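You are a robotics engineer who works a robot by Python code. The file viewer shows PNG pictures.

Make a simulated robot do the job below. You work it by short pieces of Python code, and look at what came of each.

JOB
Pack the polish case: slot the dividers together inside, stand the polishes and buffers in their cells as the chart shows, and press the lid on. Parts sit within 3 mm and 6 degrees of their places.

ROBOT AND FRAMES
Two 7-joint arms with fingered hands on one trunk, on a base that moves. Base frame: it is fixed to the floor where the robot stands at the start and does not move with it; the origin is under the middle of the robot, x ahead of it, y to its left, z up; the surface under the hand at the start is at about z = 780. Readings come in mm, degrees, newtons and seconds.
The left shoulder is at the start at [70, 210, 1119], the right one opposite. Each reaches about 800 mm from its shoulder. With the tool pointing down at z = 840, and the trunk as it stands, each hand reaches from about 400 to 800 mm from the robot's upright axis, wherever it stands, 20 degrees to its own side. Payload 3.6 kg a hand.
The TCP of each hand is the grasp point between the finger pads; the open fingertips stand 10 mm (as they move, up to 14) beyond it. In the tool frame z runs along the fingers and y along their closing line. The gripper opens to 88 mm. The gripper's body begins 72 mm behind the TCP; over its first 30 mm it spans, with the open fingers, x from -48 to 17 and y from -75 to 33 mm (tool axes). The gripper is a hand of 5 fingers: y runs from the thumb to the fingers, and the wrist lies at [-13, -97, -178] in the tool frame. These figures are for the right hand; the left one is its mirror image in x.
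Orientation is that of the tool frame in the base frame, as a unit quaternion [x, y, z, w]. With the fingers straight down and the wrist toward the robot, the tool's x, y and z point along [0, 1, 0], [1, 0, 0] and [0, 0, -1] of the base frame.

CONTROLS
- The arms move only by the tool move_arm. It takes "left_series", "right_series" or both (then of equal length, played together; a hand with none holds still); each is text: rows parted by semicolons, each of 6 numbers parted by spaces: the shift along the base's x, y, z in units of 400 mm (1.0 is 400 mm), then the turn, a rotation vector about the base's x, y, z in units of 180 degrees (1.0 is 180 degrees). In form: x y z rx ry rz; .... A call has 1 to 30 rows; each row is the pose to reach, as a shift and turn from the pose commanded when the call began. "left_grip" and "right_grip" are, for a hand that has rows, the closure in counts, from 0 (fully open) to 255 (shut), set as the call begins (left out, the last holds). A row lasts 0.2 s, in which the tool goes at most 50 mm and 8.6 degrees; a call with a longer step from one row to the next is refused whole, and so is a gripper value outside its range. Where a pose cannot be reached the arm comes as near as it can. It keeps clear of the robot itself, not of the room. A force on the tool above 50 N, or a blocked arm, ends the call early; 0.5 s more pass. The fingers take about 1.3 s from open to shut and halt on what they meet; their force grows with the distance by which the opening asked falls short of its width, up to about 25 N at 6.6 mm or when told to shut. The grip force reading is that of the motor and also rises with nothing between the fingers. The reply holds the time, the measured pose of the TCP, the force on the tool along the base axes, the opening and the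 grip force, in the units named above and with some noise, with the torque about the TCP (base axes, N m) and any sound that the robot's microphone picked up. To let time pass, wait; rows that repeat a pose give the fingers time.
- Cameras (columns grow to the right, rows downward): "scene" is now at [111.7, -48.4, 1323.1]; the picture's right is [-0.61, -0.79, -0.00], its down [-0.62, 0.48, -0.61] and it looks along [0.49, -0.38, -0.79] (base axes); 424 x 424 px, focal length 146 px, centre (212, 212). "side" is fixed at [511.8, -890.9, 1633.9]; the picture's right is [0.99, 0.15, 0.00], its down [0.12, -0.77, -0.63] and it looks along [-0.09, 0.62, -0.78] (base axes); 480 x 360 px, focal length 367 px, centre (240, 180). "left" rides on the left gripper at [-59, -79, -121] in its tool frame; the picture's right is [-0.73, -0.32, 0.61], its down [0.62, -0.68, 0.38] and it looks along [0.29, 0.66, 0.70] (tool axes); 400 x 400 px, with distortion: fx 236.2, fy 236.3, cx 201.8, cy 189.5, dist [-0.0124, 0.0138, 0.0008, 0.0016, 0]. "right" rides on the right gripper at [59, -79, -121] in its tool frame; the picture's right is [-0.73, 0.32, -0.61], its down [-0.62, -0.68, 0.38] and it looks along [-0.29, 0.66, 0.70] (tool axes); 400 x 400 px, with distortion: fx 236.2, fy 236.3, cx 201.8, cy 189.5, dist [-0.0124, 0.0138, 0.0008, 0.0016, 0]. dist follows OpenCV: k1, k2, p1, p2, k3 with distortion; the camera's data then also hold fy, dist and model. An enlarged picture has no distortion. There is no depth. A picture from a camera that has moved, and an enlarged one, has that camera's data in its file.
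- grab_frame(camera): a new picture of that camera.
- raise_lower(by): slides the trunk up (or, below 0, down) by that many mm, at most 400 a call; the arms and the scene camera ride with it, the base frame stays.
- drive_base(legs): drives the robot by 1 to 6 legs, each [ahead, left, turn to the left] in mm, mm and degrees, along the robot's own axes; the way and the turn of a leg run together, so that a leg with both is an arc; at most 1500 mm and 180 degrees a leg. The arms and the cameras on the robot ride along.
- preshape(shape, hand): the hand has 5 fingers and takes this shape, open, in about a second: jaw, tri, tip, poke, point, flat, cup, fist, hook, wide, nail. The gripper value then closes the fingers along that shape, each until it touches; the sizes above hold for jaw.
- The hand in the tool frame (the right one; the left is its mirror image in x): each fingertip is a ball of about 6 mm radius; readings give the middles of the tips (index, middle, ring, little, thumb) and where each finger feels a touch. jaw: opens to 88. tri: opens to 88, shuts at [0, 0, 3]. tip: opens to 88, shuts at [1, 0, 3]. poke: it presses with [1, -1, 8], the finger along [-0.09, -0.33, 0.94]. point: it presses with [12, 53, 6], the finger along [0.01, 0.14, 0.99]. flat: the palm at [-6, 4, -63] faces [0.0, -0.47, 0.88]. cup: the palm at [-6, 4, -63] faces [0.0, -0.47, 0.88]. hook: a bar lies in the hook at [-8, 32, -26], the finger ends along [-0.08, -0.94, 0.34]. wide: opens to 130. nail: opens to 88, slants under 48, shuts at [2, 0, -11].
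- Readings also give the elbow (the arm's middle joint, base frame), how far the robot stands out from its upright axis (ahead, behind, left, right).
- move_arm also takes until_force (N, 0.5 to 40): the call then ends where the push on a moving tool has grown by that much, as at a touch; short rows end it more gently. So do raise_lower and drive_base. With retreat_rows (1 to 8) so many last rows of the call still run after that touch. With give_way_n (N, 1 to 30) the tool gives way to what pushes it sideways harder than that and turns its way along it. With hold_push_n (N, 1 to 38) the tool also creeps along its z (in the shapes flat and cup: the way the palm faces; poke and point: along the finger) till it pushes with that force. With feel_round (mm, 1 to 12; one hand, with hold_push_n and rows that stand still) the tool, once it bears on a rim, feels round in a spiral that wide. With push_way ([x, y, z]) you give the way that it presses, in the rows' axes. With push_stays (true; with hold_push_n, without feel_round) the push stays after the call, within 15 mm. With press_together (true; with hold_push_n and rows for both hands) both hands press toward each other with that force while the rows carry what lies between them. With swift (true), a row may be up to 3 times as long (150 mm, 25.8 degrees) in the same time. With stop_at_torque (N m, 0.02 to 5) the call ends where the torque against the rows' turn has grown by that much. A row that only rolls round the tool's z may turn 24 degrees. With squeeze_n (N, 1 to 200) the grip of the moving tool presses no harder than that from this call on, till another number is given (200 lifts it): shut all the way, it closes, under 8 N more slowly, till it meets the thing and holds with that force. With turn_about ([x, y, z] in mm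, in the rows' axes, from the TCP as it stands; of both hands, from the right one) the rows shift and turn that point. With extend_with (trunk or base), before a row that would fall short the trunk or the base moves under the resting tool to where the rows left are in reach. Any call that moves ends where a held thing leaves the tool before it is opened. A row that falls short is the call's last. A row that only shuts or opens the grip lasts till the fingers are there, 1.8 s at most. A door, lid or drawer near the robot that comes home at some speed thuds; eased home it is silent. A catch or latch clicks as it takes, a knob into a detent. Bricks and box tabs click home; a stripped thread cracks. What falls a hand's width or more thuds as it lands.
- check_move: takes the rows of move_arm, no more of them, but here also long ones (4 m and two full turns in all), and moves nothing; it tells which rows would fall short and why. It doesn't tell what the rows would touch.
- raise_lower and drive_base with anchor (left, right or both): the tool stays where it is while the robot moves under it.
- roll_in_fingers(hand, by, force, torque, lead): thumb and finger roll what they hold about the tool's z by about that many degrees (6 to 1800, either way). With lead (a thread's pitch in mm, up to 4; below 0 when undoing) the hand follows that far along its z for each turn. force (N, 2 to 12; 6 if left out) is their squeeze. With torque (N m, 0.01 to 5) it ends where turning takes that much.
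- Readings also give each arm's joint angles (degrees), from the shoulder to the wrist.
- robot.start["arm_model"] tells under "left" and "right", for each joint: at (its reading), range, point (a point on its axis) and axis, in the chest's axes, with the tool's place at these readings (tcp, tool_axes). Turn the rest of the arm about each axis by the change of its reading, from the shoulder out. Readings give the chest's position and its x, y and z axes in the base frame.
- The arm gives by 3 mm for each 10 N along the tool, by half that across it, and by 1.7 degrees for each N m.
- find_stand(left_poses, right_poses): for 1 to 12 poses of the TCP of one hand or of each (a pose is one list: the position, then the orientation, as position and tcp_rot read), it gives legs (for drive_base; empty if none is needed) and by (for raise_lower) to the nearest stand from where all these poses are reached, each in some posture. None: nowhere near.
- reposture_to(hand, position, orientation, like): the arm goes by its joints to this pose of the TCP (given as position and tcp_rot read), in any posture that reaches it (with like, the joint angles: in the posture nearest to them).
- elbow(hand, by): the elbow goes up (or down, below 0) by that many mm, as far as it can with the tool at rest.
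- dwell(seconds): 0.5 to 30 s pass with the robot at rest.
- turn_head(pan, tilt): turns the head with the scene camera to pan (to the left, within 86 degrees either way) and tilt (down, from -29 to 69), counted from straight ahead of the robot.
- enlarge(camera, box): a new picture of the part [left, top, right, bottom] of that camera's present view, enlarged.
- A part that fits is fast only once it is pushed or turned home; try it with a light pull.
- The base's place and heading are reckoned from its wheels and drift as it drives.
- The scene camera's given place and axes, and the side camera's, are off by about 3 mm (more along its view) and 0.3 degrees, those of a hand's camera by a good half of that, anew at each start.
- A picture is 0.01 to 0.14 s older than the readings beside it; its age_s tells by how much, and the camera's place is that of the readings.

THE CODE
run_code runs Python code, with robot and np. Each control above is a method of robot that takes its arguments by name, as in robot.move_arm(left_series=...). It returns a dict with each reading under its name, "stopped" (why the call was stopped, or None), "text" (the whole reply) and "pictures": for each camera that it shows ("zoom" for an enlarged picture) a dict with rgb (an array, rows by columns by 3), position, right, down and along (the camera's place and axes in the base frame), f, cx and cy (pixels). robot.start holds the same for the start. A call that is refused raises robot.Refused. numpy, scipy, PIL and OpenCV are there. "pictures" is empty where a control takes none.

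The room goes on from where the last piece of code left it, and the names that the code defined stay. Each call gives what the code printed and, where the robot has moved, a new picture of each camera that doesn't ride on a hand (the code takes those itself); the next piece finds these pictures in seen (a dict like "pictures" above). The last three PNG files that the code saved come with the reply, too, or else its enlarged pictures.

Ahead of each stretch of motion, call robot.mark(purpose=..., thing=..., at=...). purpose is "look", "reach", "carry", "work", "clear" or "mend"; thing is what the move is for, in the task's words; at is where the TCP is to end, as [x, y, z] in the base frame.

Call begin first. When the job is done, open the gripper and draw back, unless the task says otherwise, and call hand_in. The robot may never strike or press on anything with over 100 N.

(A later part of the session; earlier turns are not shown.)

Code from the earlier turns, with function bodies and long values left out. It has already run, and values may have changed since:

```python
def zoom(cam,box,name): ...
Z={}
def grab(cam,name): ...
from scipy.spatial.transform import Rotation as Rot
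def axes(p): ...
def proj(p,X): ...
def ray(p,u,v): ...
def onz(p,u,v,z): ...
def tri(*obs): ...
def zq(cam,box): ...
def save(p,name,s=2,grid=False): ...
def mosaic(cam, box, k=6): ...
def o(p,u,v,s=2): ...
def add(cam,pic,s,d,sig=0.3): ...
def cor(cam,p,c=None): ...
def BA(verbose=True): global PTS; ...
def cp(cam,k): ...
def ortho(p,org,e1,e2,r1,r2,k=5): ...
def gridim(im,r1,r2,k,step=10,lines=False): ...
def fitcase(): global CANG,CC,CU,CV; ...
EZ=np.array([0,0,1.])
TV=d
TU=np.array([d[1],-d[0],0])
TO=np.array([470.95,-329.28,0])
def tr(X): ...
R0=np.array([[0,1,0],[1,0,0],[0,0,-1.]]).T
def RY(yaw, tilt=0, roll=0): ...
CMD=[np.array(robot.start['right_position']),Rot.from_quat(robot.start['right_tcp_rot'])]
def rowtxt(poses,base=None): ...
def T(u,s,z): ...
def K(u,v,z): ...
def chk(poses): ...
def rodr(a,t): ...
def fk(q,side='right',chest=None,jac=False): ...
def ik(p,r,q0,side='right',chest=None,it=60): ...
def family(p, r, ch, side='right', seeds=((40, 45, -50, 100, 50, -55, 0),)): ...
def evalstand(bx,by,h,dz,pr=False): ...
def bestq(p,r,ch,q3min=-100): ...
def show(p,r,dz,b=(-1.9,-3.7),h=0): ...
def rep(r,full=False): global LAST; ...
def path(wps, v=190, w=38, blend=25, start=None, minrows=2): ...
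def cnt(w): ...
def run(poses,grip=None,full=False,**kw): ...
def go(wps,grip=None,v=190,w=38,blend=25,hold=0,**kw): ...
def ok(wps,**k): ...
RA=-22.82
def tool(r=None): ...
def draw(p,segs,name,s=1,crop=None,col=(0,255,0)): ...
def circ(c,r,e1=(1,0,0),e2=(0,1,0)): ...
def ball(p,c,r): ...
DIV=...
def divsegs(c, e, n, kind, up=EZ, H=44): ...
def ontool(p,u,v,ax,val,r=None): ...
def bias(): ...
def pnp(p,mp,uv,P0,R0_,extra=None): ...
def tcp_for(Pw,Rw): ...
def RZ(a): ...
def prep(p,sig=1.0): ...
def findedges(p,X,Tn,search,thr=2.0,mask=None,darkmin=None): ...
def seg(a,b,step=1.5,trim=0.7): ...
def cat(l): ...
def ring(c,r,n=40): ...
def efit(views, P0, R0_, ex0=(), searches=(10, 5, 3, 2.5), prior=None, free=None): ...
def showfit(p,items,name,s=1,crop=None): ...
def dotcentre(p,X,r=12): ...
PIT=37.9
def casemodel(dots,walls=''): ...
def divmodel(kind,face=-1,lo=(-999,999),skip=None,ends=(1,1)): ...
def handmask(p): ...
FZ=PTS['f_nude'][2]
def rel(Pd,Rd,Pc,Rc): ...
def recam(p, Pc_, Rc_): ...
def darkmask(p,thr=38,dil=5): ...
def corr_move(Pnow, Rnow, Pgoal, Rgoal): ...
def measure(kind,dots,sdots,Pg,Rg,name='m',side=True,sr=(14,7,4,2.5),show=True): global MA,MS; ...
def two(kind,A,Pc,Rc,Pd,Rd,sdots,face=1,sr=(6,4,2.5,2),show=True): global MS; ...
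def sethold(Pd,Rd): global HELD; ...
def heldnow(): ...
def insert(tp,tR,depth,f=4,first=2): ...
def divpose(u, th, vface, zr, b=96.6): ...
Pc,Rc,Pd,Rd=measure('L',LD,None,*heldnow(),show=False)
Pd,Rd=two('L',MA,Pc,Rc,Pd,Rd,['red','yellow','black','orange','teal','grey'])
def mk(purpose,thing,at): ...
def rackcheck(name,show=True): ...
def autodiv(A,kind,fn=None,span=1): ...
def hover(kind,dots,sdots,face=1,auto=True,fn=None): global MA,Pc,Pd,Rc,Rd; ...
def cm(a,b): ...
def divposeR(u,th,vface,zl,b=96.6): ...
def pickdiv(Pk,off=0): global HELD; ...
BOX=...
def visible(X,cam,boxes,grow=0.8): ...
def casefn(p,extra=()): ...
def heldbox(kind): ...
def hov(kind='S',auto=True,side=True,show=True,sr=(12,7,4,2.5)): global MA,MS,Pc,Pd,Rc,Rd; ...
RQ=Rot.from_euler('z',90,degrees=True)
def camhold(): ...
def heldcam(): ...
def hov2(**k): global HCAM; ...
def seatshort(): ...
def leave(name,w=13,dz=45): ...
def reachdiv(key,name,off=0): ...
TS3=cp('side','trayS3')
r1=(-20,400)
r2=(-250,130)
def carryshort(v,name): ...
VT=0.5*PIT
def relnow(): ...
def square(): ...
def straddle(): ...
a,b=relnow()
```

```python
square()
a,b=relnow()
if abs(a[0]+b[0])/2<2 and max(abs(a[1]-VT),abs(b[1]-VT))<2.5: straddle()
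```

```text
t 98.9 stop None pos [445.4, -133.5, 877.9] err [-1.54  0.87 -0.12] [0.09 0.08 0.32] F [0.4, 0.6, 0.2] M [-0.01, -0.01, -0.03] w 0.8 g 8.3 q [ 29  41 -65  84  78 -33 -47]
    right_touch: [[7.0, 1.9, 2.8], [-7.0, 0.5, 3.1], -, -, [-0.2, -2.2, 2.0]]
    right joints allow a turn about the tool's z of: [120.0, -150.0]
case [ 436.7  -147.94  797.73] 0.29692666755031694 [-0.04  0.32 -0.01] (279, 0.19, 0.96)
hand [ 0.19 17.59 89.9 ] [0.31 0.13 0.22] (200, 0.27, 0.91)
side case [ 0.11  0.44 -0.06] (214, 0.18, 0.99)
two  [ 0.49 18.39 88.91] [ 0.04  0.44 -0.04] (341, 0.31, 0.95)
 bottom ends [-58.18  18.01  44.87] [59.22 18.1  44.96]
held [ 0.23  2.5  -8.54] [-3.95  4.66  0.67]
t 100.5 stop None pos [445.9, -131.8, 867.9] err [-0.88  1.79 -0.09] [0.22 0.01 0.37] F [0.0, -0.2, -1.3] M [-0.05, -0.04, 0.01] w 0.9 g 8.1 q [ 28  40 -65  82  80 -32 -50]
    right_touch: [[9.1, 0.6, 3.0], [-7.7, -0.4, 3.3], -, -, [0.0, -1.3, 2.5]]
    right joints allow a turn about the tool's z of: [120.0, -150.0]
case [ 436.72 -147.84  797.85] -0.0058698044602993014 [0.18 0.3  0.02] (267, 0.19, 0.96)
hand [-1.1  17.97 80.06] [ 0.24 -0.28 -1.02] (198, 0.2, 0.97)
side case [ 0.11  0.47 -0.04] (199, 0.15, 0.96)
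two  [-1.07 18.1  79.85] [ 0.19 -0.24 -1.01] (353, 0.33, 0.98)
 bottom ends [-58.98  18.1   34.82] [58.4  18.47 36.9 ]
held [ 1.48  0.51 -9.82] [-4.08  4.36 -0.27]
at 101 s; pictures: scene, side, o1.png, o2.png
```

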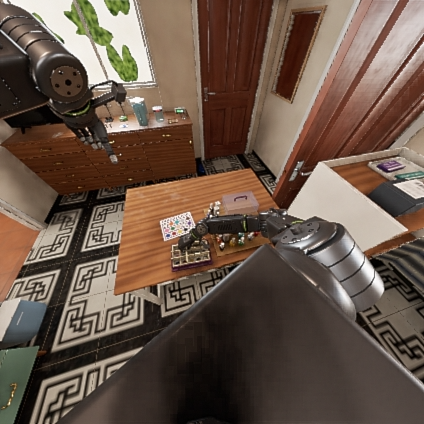

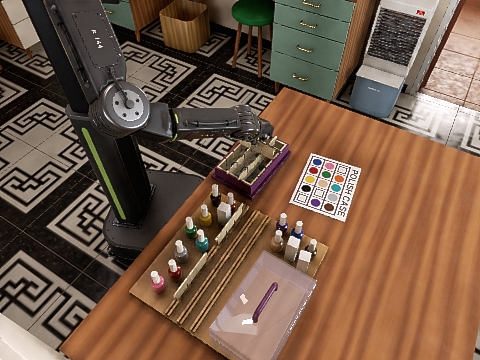

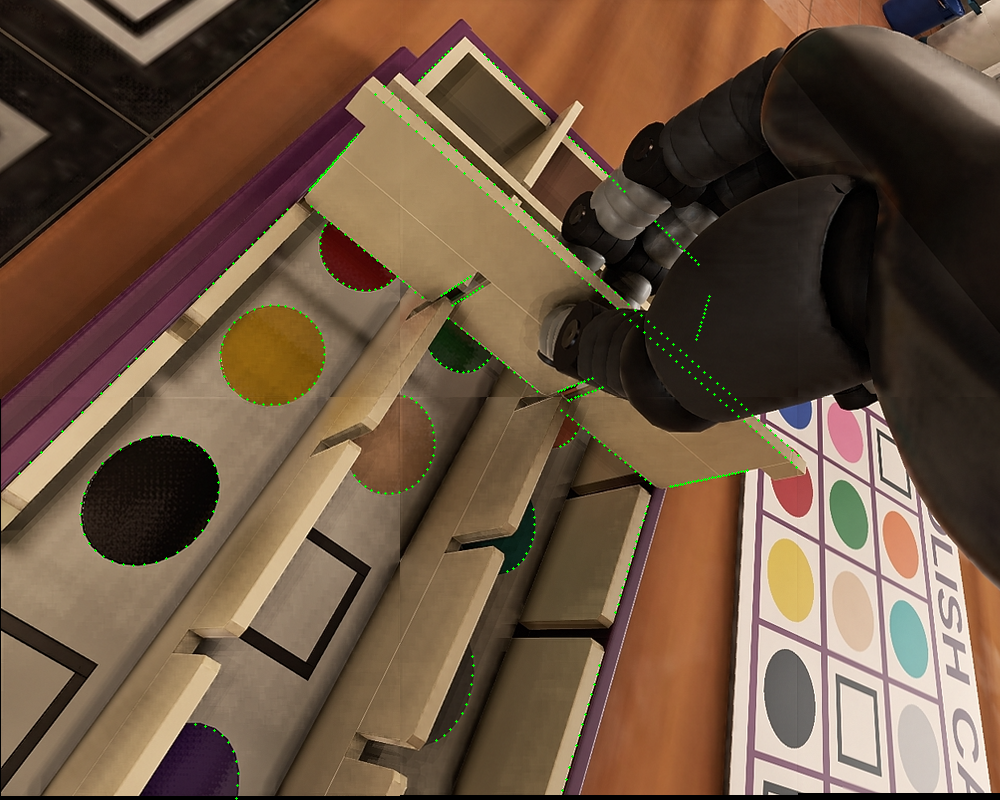

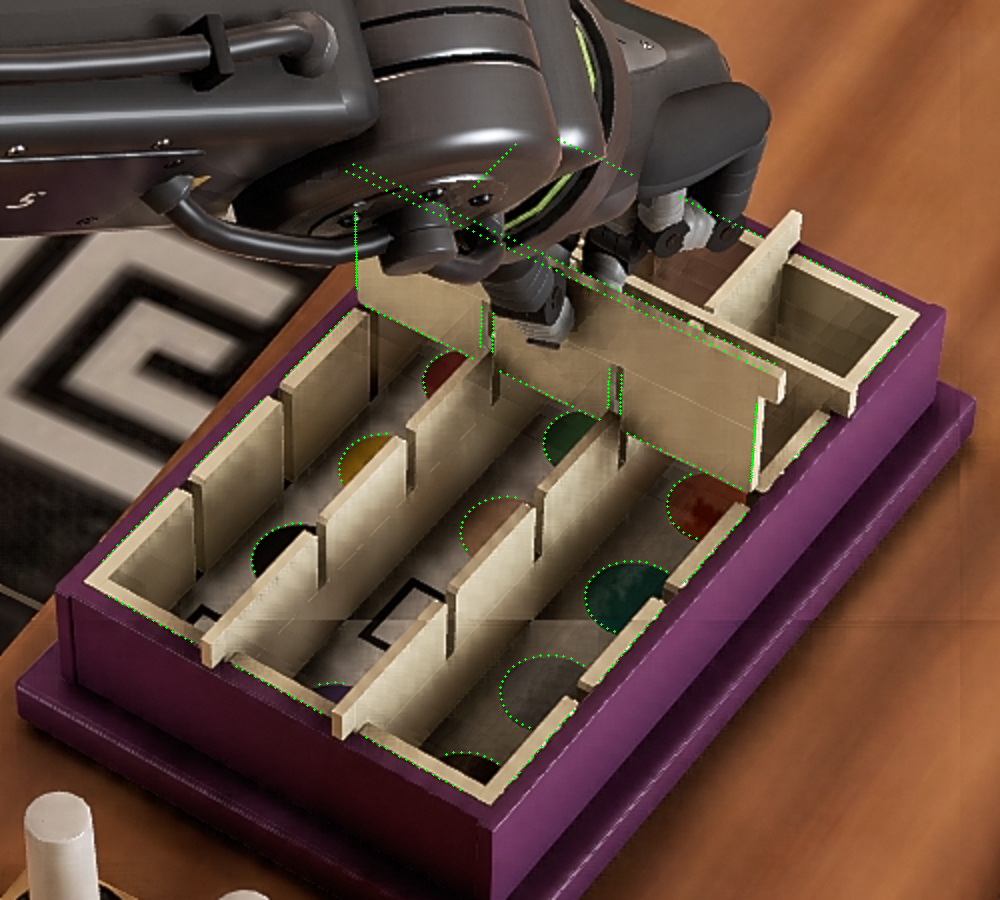

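```python
def seatshort():
    t0_=cm([0,VT,44+34.8],RQ); t1=(t0_[0]-EZ*35.2,t0_[1])
    r=run([t0_]+path([t1],v=24,w=6,start=t0_),until_force=5)
    Z['ms']=mosaic('side',[210,110,300,205]); AS=cp('side','ms')
    draw(AS,divsegs(K(0,VT,FZ+44),CU,CV,'S'),'o2',2,(0,50,500,500))
    Z['m']=mosaic('right',[0,133,266,400],k=3); save(Z['m'],'o1',1)
    return r
r=seatshort()
```

```text
t 102.5 stop stopped in row 7 (right hand): the force on the tool changed by as much as was asked; the commanded pose now lies on the row's line, as far along as the tool got pos [444.5, -129.9, 856.1] err [0. 0. 0.] [0. 0. 0.] F [-2.8, 1.4, 2.0] M [0.02, -0.02, 0.01] w 0.1 g 8.1 q [ 28  38 -64  78  83 -32 -54]
    right_touch: [[8.1, 1.9, 2.9], [-6.4, 0.0, 2.7], -, -, [-0.6, -1.7, 2.1]]
    right joints allow a turn about the tool's z of: [120.0, -140.0]
    stopped in row 7 (right hand): the force on the tool changed by as much as was asked; the commanded pose now lies on the row's line, as far along as the tool got
at 102 s; pictures: scene, side, o2.png, o1.png
```

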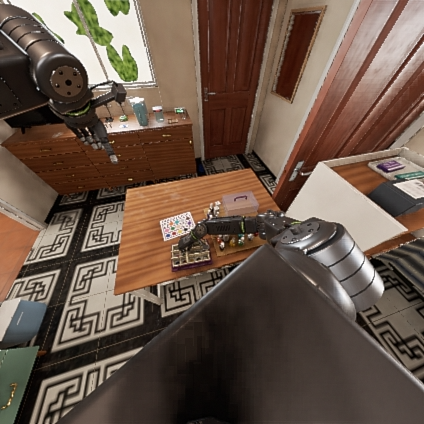

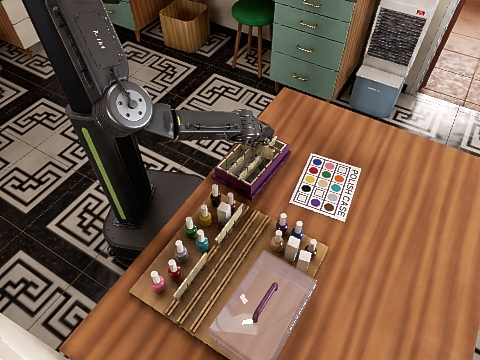

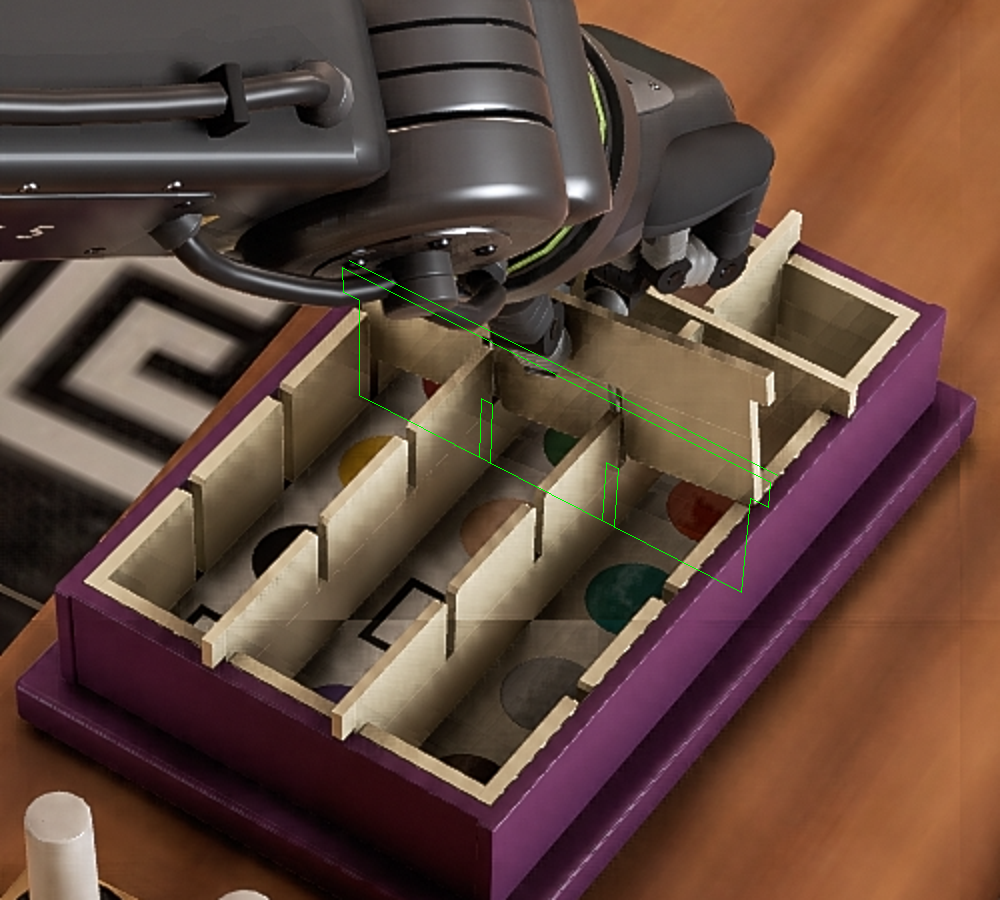

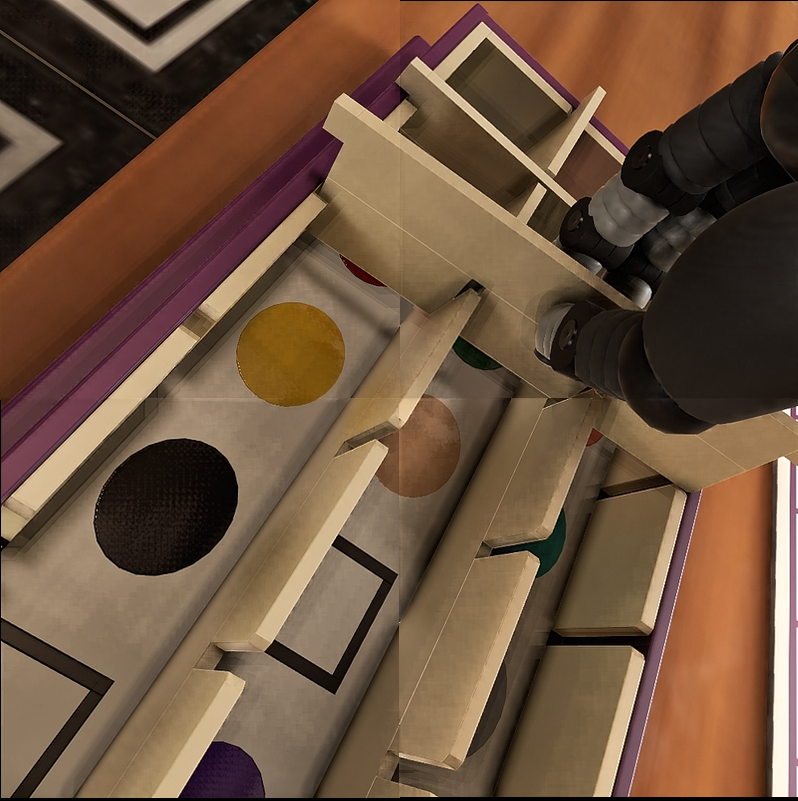

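```python
P,R=heldcam(); P0,Rm=tool(); R=R*Rot.from_euler('x',-5,degrees=True); HELD=(Rm.T@(P-P0),Rot.from_matrix(Rm).inv()*R)
hov(); 
```

```text
case [ 437.06 -149.17  797.63] -0.07910417213692385 [0.12 0.19 0.02] (229, 0.15, 0.94)
hand [-4.55 19.84 68.05] [-0.48  1.34 -8.52] (172, 0.22, 0.9)
side case [ 0.11  0.49 -0.04] (189, 0.14, 0.97)
two  [-4.36 19.71 68.19] [-0.28  1.33 -8.19] (289, 0.31, 0.9)
 bottom ends [-56.19  18.76  16.29] [60.01 18.58 33.02]
held [ 2.2   0.02 -9.76] [-4.21  5.7  -8.84]
at 102 s; pictures: o1.png, o2.png
```

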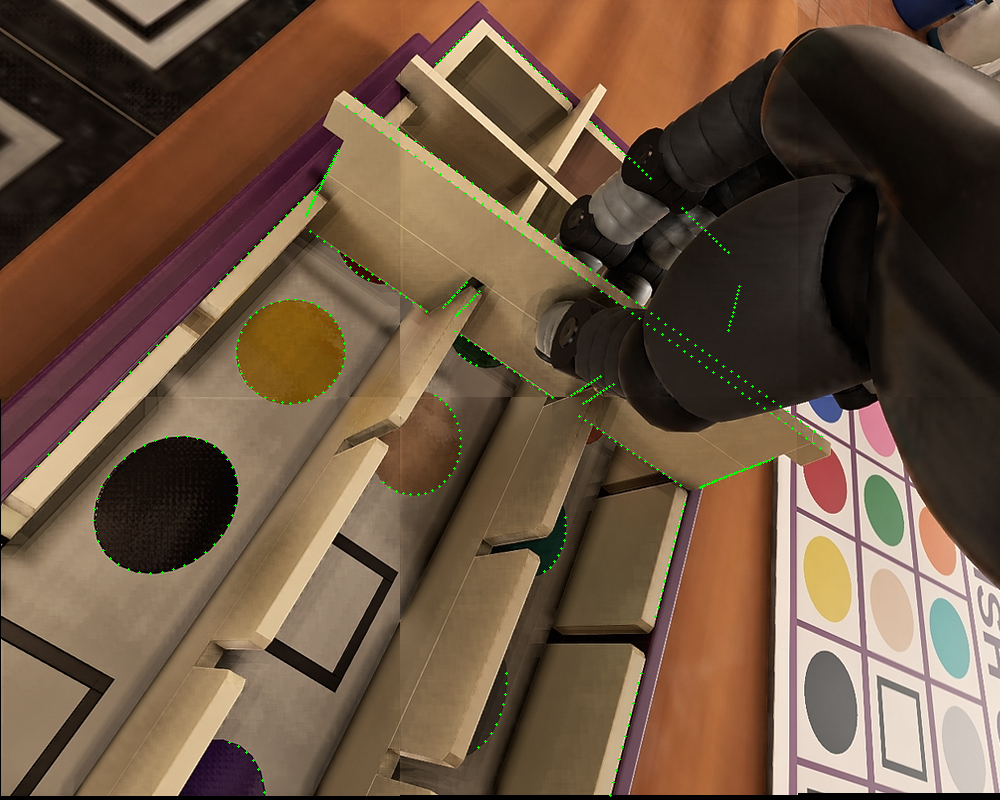

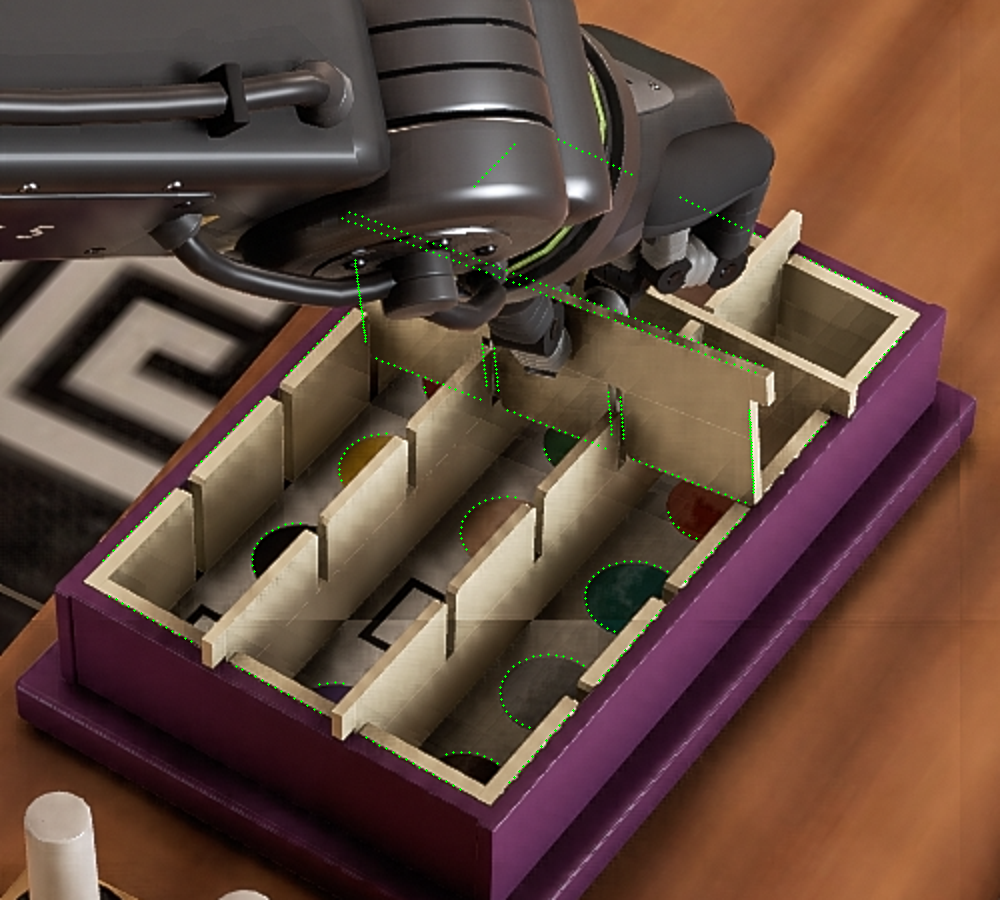

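```python
mk('mend','second short divider',K(0,VT,833))
def spose(th,face,zf):
    a,b=divpose(VT,th,face,zf,58.7); return RQ.apply(a),RQ*b
wp=[cm(*spose(2.5,59.6,33.5))]
r=run(path(wp,v=20,w=8)+wp,until_force=4); hov2()
```

```text
t 104.2 stop None pos [447.0, -131.1, 862.0] err [ 2.08 -0.4  -0.67] [-0.22 -0.28 -0.04] F [-0.8, 0.6, 1.0] M [0.0, -0.03, -0.03] w 0.1 g 7.9 q [ 28  37 -62  75  93 -38 -60]
    right_touch: [[8.3, 1.1, 2.2], [-7.5, 0.2, 2.9], -, -, [-0.6, -3.2, 2.7]]
    right joints allow a turn about the tool's z of: [10.0, -70.0]
case [ 437.5  -148.05  798.16] -0.04513134047516054 [0.22 0.22 0.03] (270, 0.21, 0.93)
hand [ 1.1  20.27 73.03] [-2.4  -0.07  3.33] (64, 0.85, 0.61)
side case [ 0.11  0.49 -0.03] (187, 0.17, 0.95)
two  [ 2.06 20.14 73.25] [-1.6   0.38  4.16] (116, 0.74, 0.66)
 bottom ends [-59.66  21.6   33.62] [57.38 18.28 25.11]
held [-0.65  1.49 -9.44] [-5.75  5.78 -1.91]
at 104 s; pictures: scene, side, o1.png, o2.png
```

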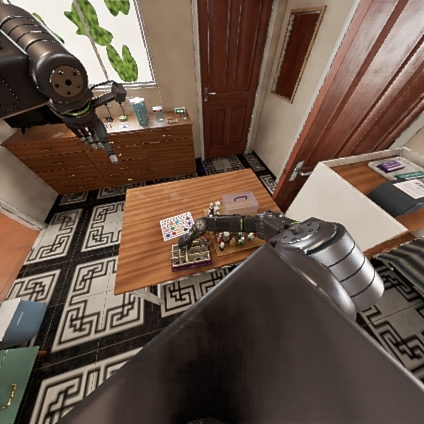

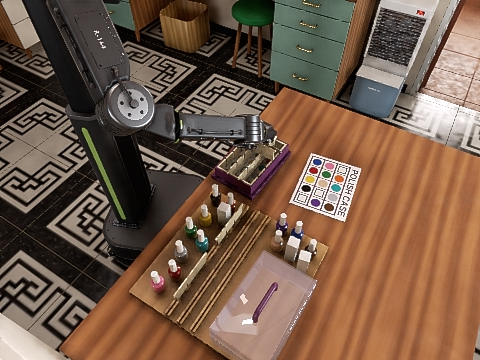

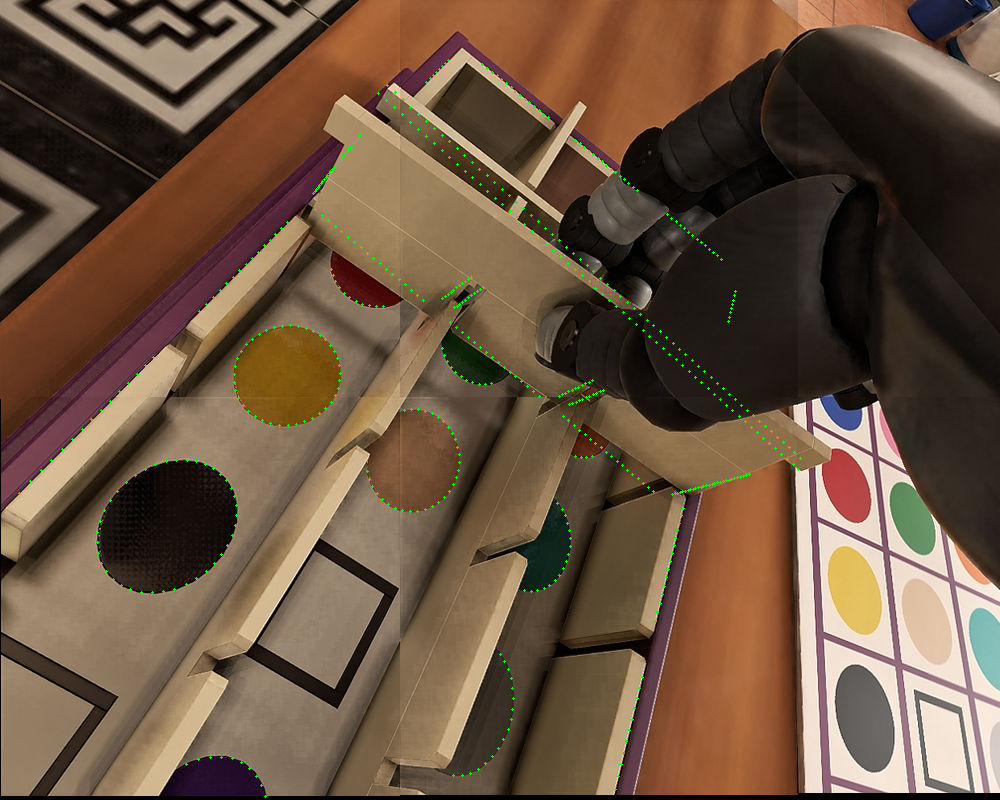

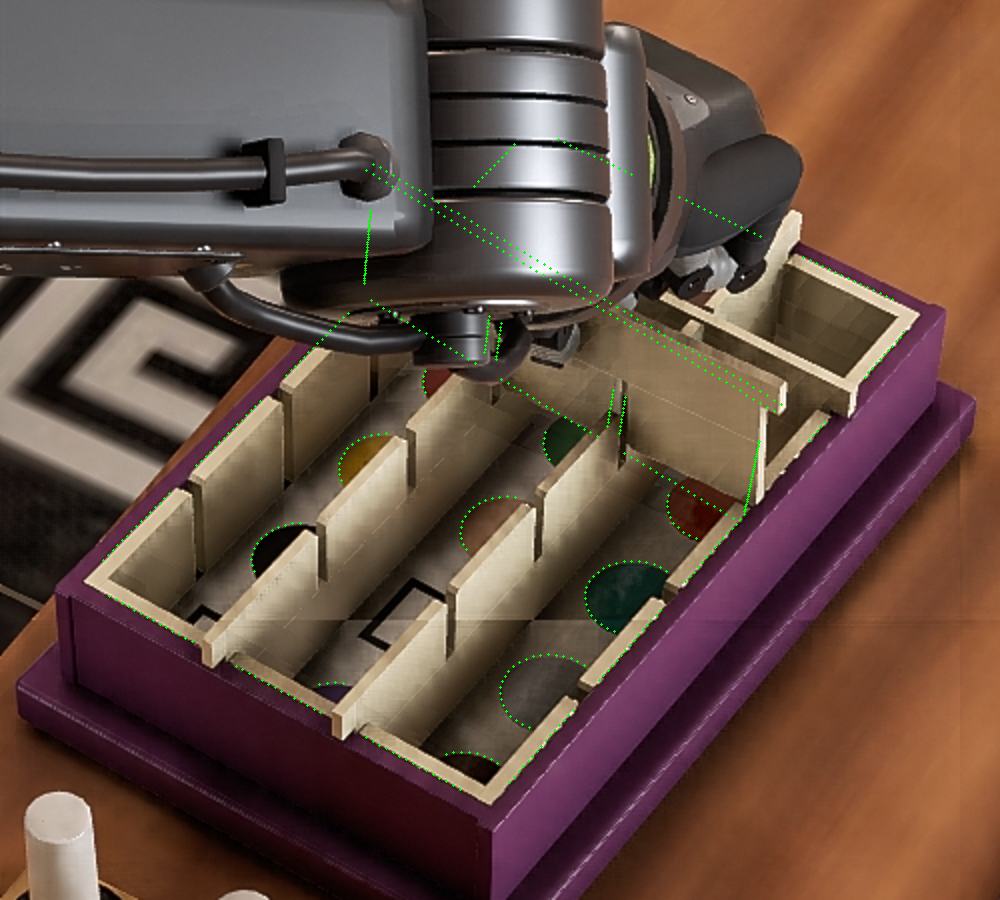

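```python
HELD=(np.array([2.2,0.02,-9.76]),Rot.from_matrix(R0).inv()*Rot.from_euler('ZYX',[-4.2,5.7,-8.8],degrees=True))
hov(); HCAM=camhold()
Z['zz']=mosaic('right',[200,265,266.6,331.6]); save(Z['zz'],'o3',2)
```

```text
case [ 437.5  -148.05  798.16] -0.04626182681685501 [0.22 0.22 0.03] (277, 0.21, 0.94)
hand [-0.76 18.91 74.29] [-0.43  0.03 -3.13] (201, 0.26, 0.92)
side case [ 0.11  0.5  -0.03] (187, 0.16, 0.96)
two  [-0.52 18.83 74.35] [-0.23 -0.01 -2.83] (300, 0.34, 0.94)
 bottom ends [-56.97  19.07  27.5 ] [60.28 18.59 33.3 ]
held [  2.11   0.46 -10.39] [-4.35  5.53 -8.76]
at 104 s; pictures: o1.png, o2.png, o3.png
```

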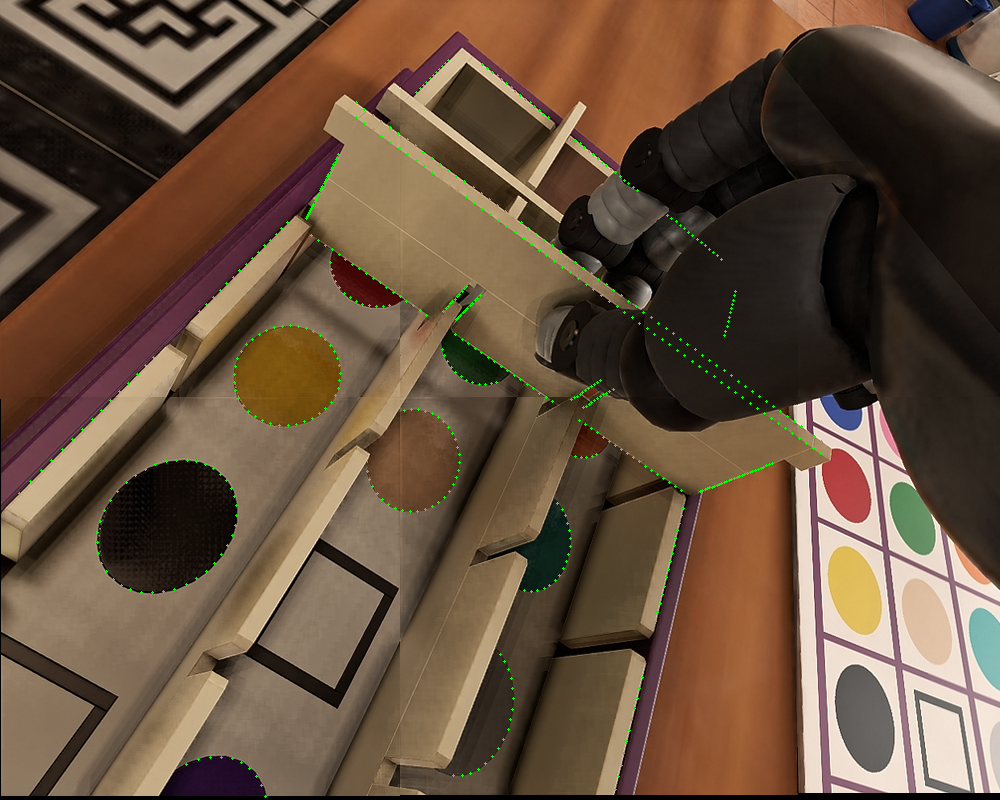

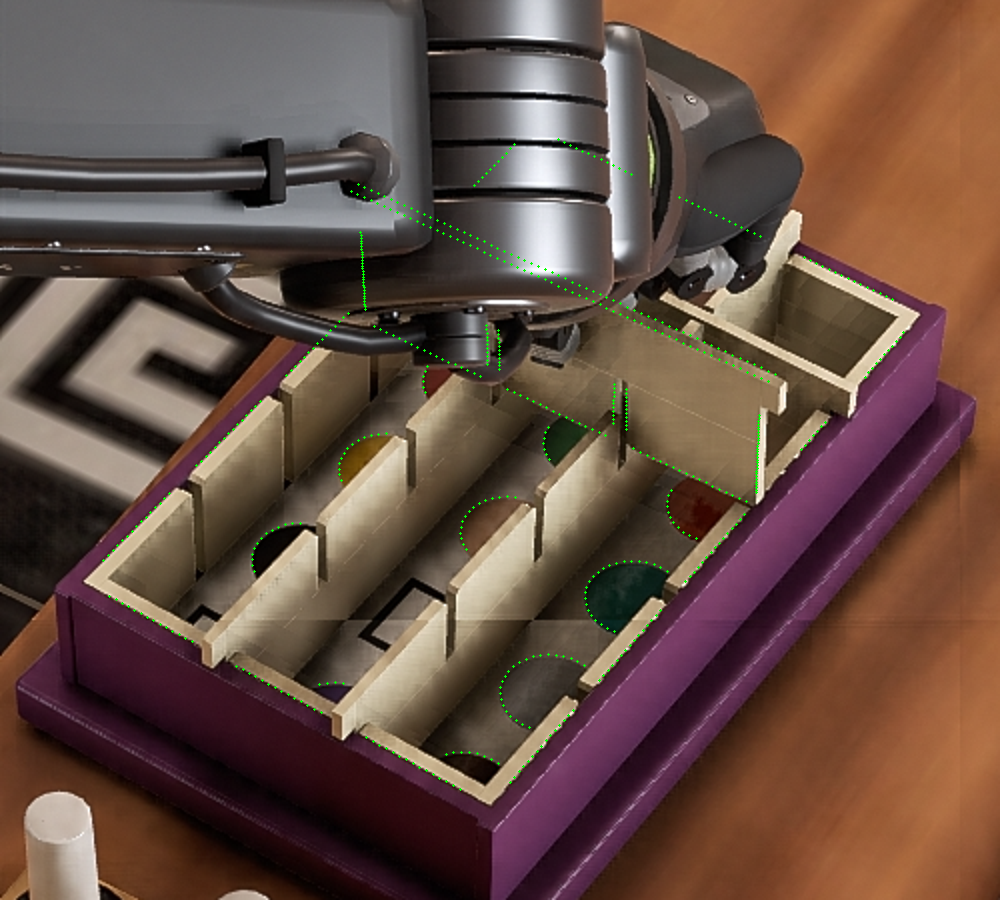

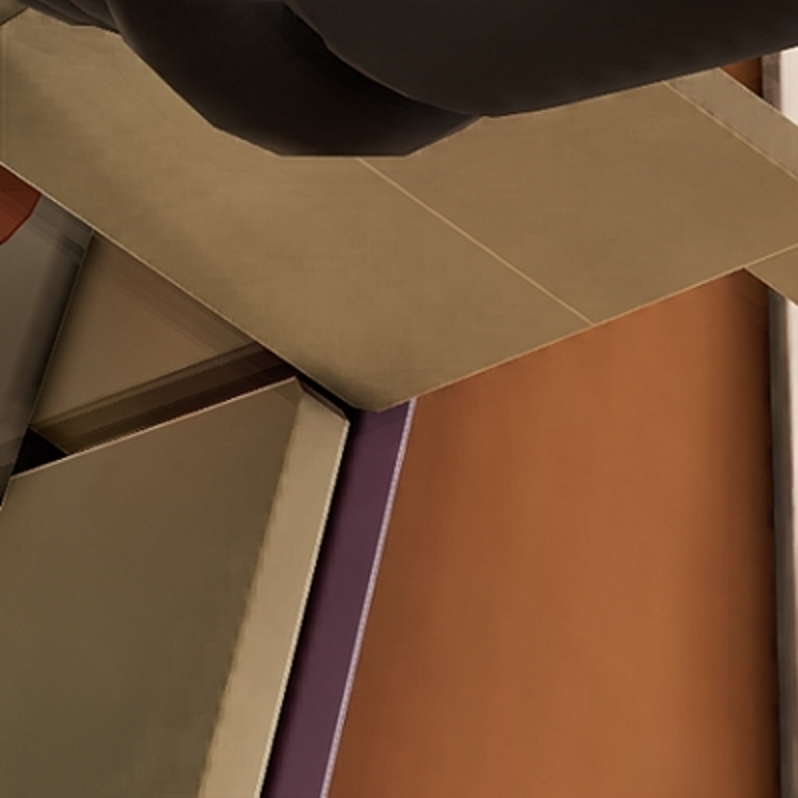

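```python
wp=[cm(*spose(2.8,59.5,33.9)),cm(*spose(2.8,59.6,33.5)),cm(*spose(1.8,59.5,31)),cm(*spose(0.8,59.2,27))]
r=run(wp,until_force=4); hov2()
```

```text
t 105.6 stop None pos [447.2, -131.4, 857.3] err [ 3.02 -1.22 -1.17] [ 0.02 -0.02  0.15] F [0.4, -0.3, 0.0] M [-0.01, 0.0, -0.03] w 0.1 g 7.7 q [ 28  36 -60  71  96 -40 -64]
    right_touch: [[7.9, 0.4, 3.0], [-5.6, 0.6, 1.6], -, -, [-0.1, -2.8, 3.0]]
    right joints allow a turn about the tool's z of: [10.0, -60.0]
case [ 437.55 -148.34  797.74] -0.03803667220649727 [0.07 0.13 0.01] (278, 0.21, 0.94)
hand [-0.29 19.33 70.11] [0.2  0.11 0.07] (184, 0.19, 0.95)
side case [ 0.13  0.48 -0.04] (184, 0.17, 0.96)
two  [-0.21 19.29 70.07] [0.25 0.06 0.21] (282, 0.28, 0.94)
 bottom ends [-59.07  19.    26.29] [58.33 19.5  25.86]
held [  2.53   1.03 -10.22] [-4.34  5.78 -8.25]
at 106 s; pictures: scene, side, o1.png, o2.png
```

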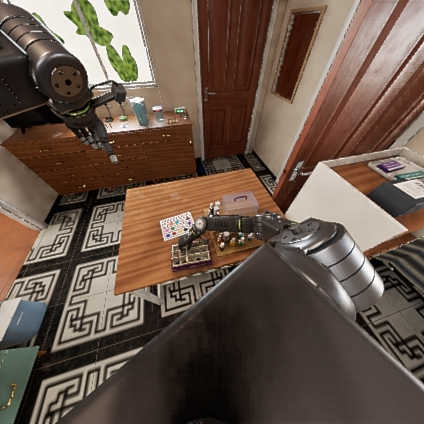

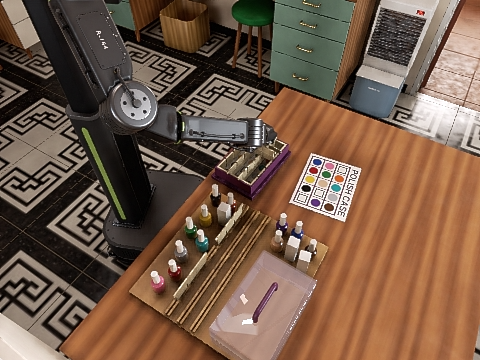

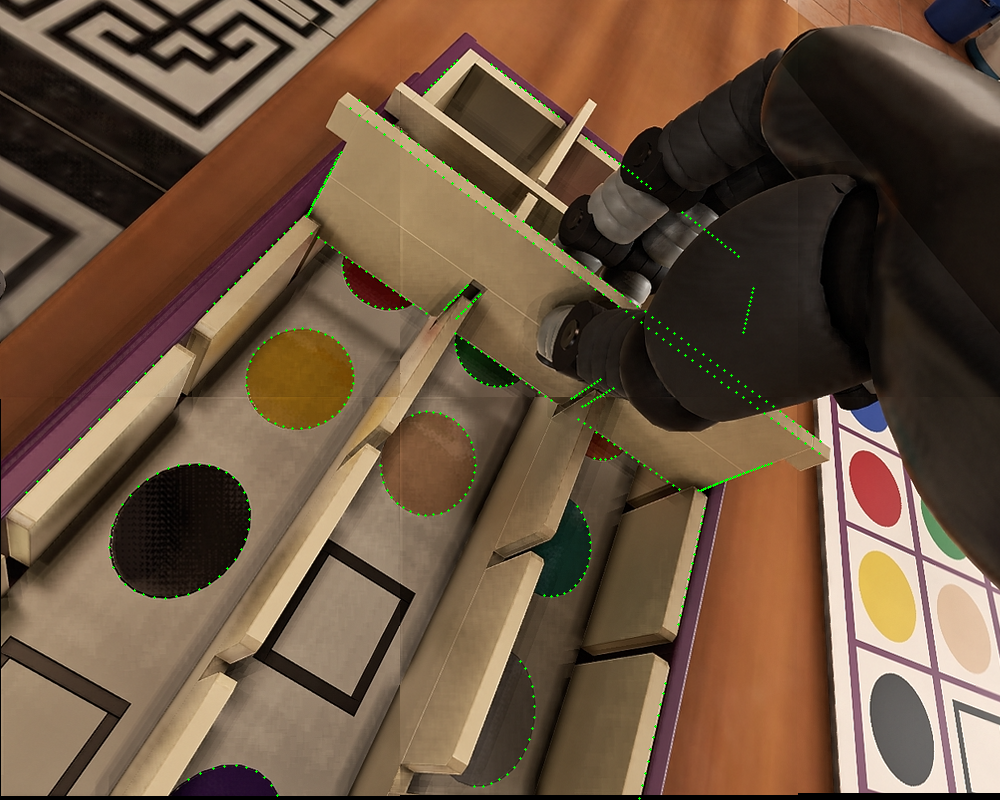

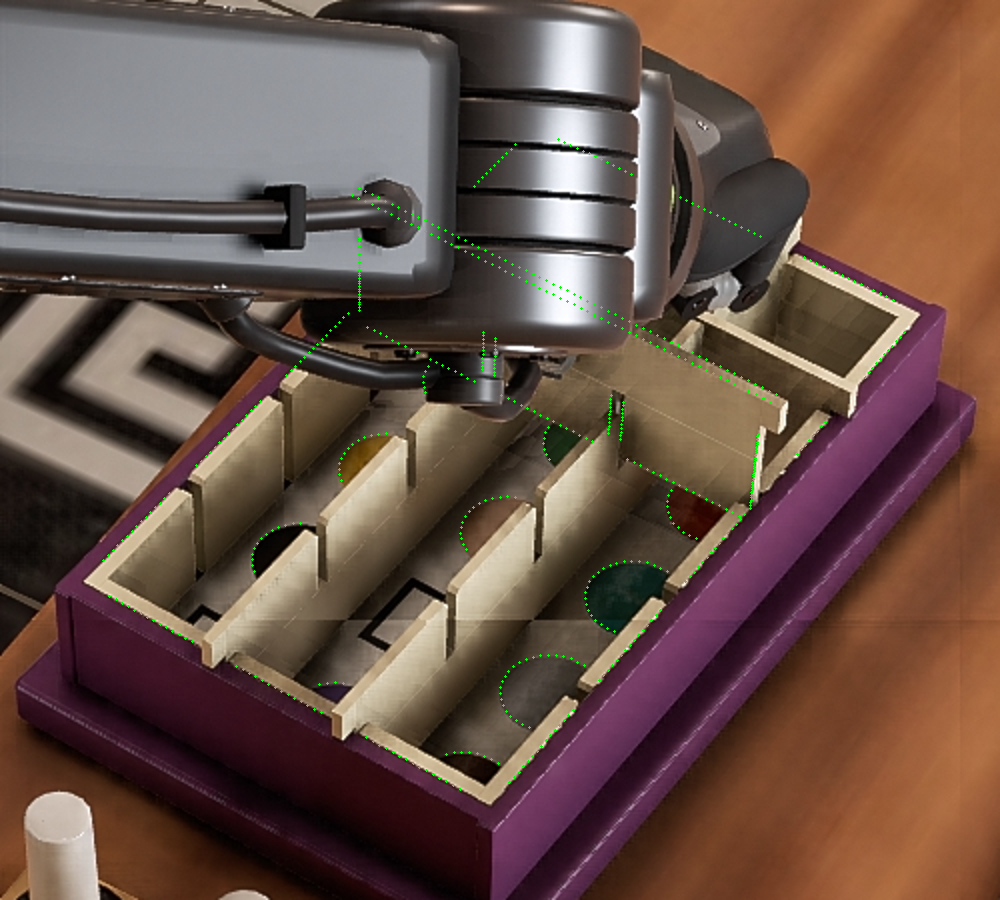

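```python
mk('carry','second short divider',K(0,VT,833))
def down(f=5):
    t1=cm([0,VT,43.6],RQ)
    r=run(path([t1],v=24,w=6),until_force=f)
    Z['ms']=mosaic('side',[210,110,300,205]); AS=cp('side','ms')
    draw(AS,divsegs(K(0,VT,FZ+44),CU,CV,'S'),'o2',2,(0,50,500,500))
    Z['m']=mosaic('right',[0,133,266,400],k=3); save(Z['m'],'o1',1)
    return r
r=down()
```

```text
t 107.7 stop None pos [445.3, -131.9, 831.4] err [ 1.11 -1.35 -0.6 ] [-0.1  -0.01  0.39] F [1.7, -0.3, -1.0] M [0.01, 0.01, -0.01] w 1.0 g 7.9 q [ 27  32 -59  64  98 -40 -70]
    right_touch: [[7.1, 1.2, 2.1], [-7.0, 1.2, 2.8], -, -, [-1.2, -1.8, 2.0]]
    right joints allow a turn about the tool's z of: [20.0, -50.0]
at 108 s; pictures: scene, side, o2.png, o1.png
```

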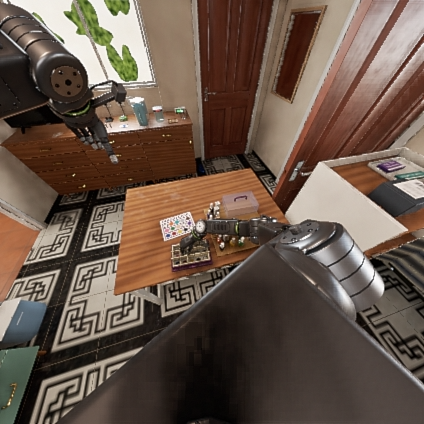

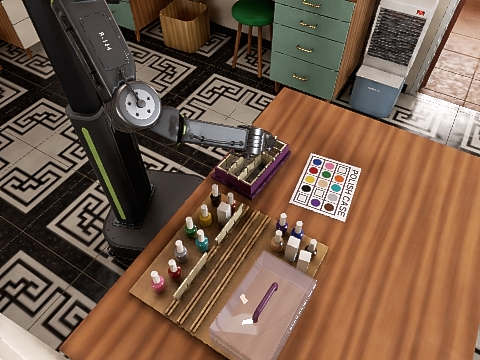

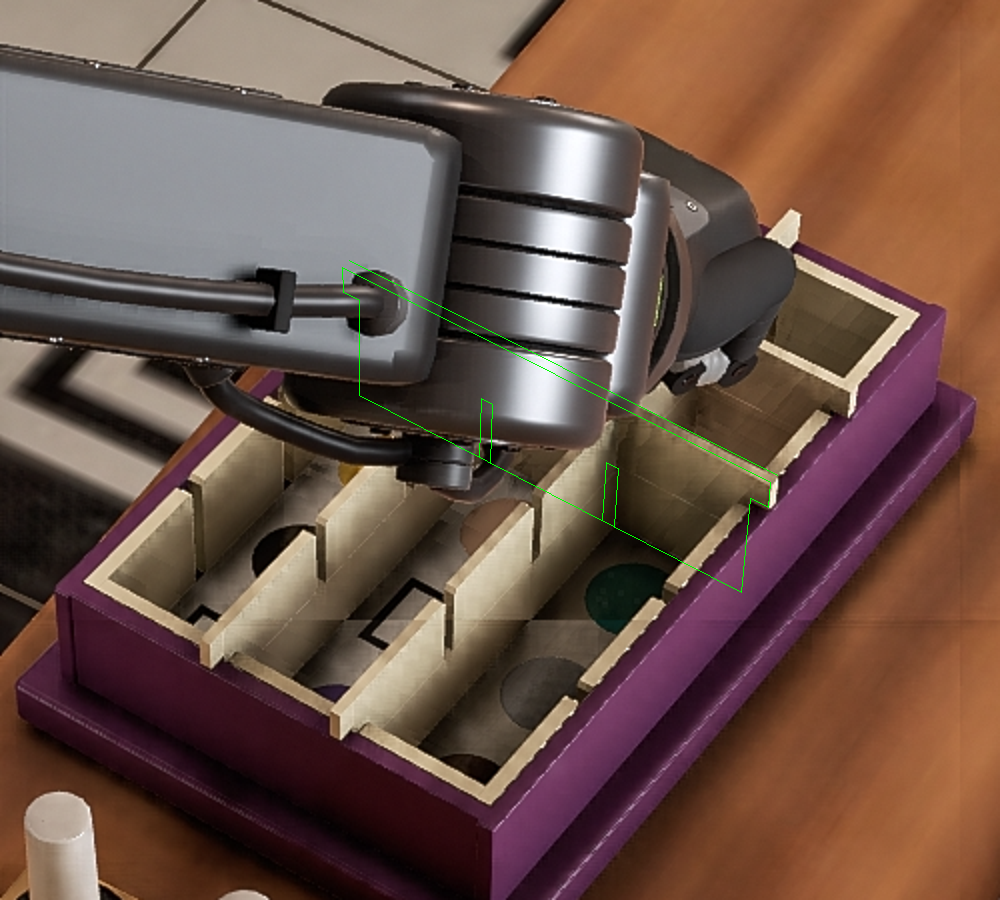

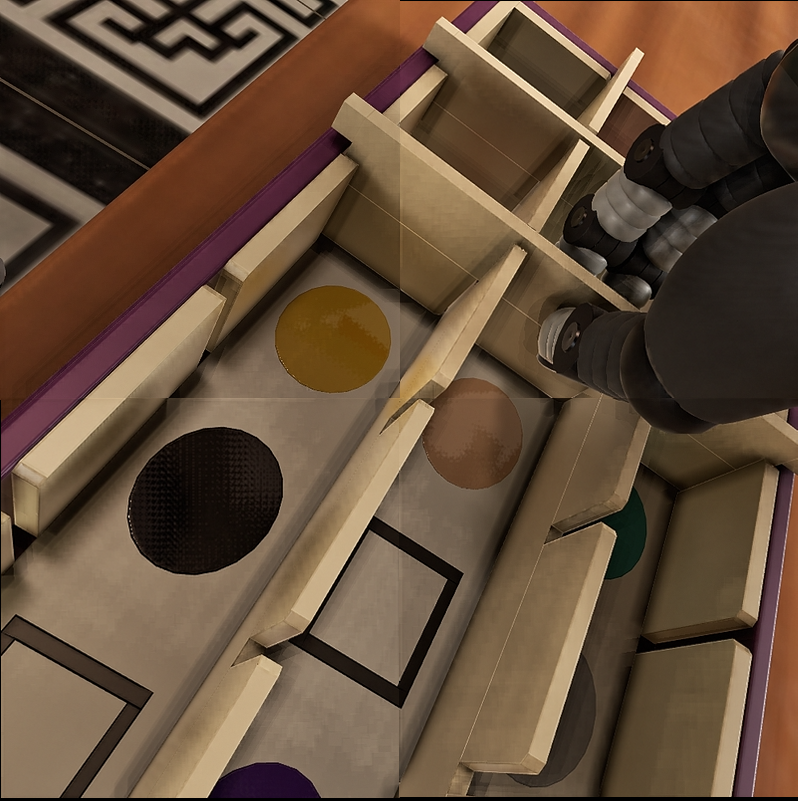

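```python
BOX.append(((-63.7,VT-1.5,0),(63.7,VT+1.5,44)))
CMD[0]=CMD[0]+np.array([1,-2.5,0])
leave('second short divider')
Pk=reachdiv('S1','third short divider',38)
```

```text
t 109.9 stop None pos [447.1, -131.9, 873.5] err [ 1.91  1.15 -3.5 ] [-0.1   0.    0.28] F [-0.6, -0.4, 0.3] M [-0.01, -0.01, 0.02] w 14.1 g 0.1 q [ 28  38 -60  76  93 -41 -59]
    right joints allow a turn about the tool's z of: [10.0, -70.0]
18 every row is in reach
t 113.8 stop None pos [392.3, -426.7, 871.7] err [-0.76 -1.54 -0.3 ] [-0.16  0.45  0.49] F [-0.1, -0.4, 0.4] M [-0.02, -0.02, 0.0] w 14.1 g 0.0 q [-14  54 -21  94  10 -40  65]
    right joints allow a turn about the tool's z of: [190.0, -30.0]
S1 at [-35.55  79.43 834.3 ] -0.0617712337859019 (134, 0.13, 0.94) from tcp [ -0.55 -40.79 -37.4 ]
at 114 s; pictures: scene, side, o1.png
```

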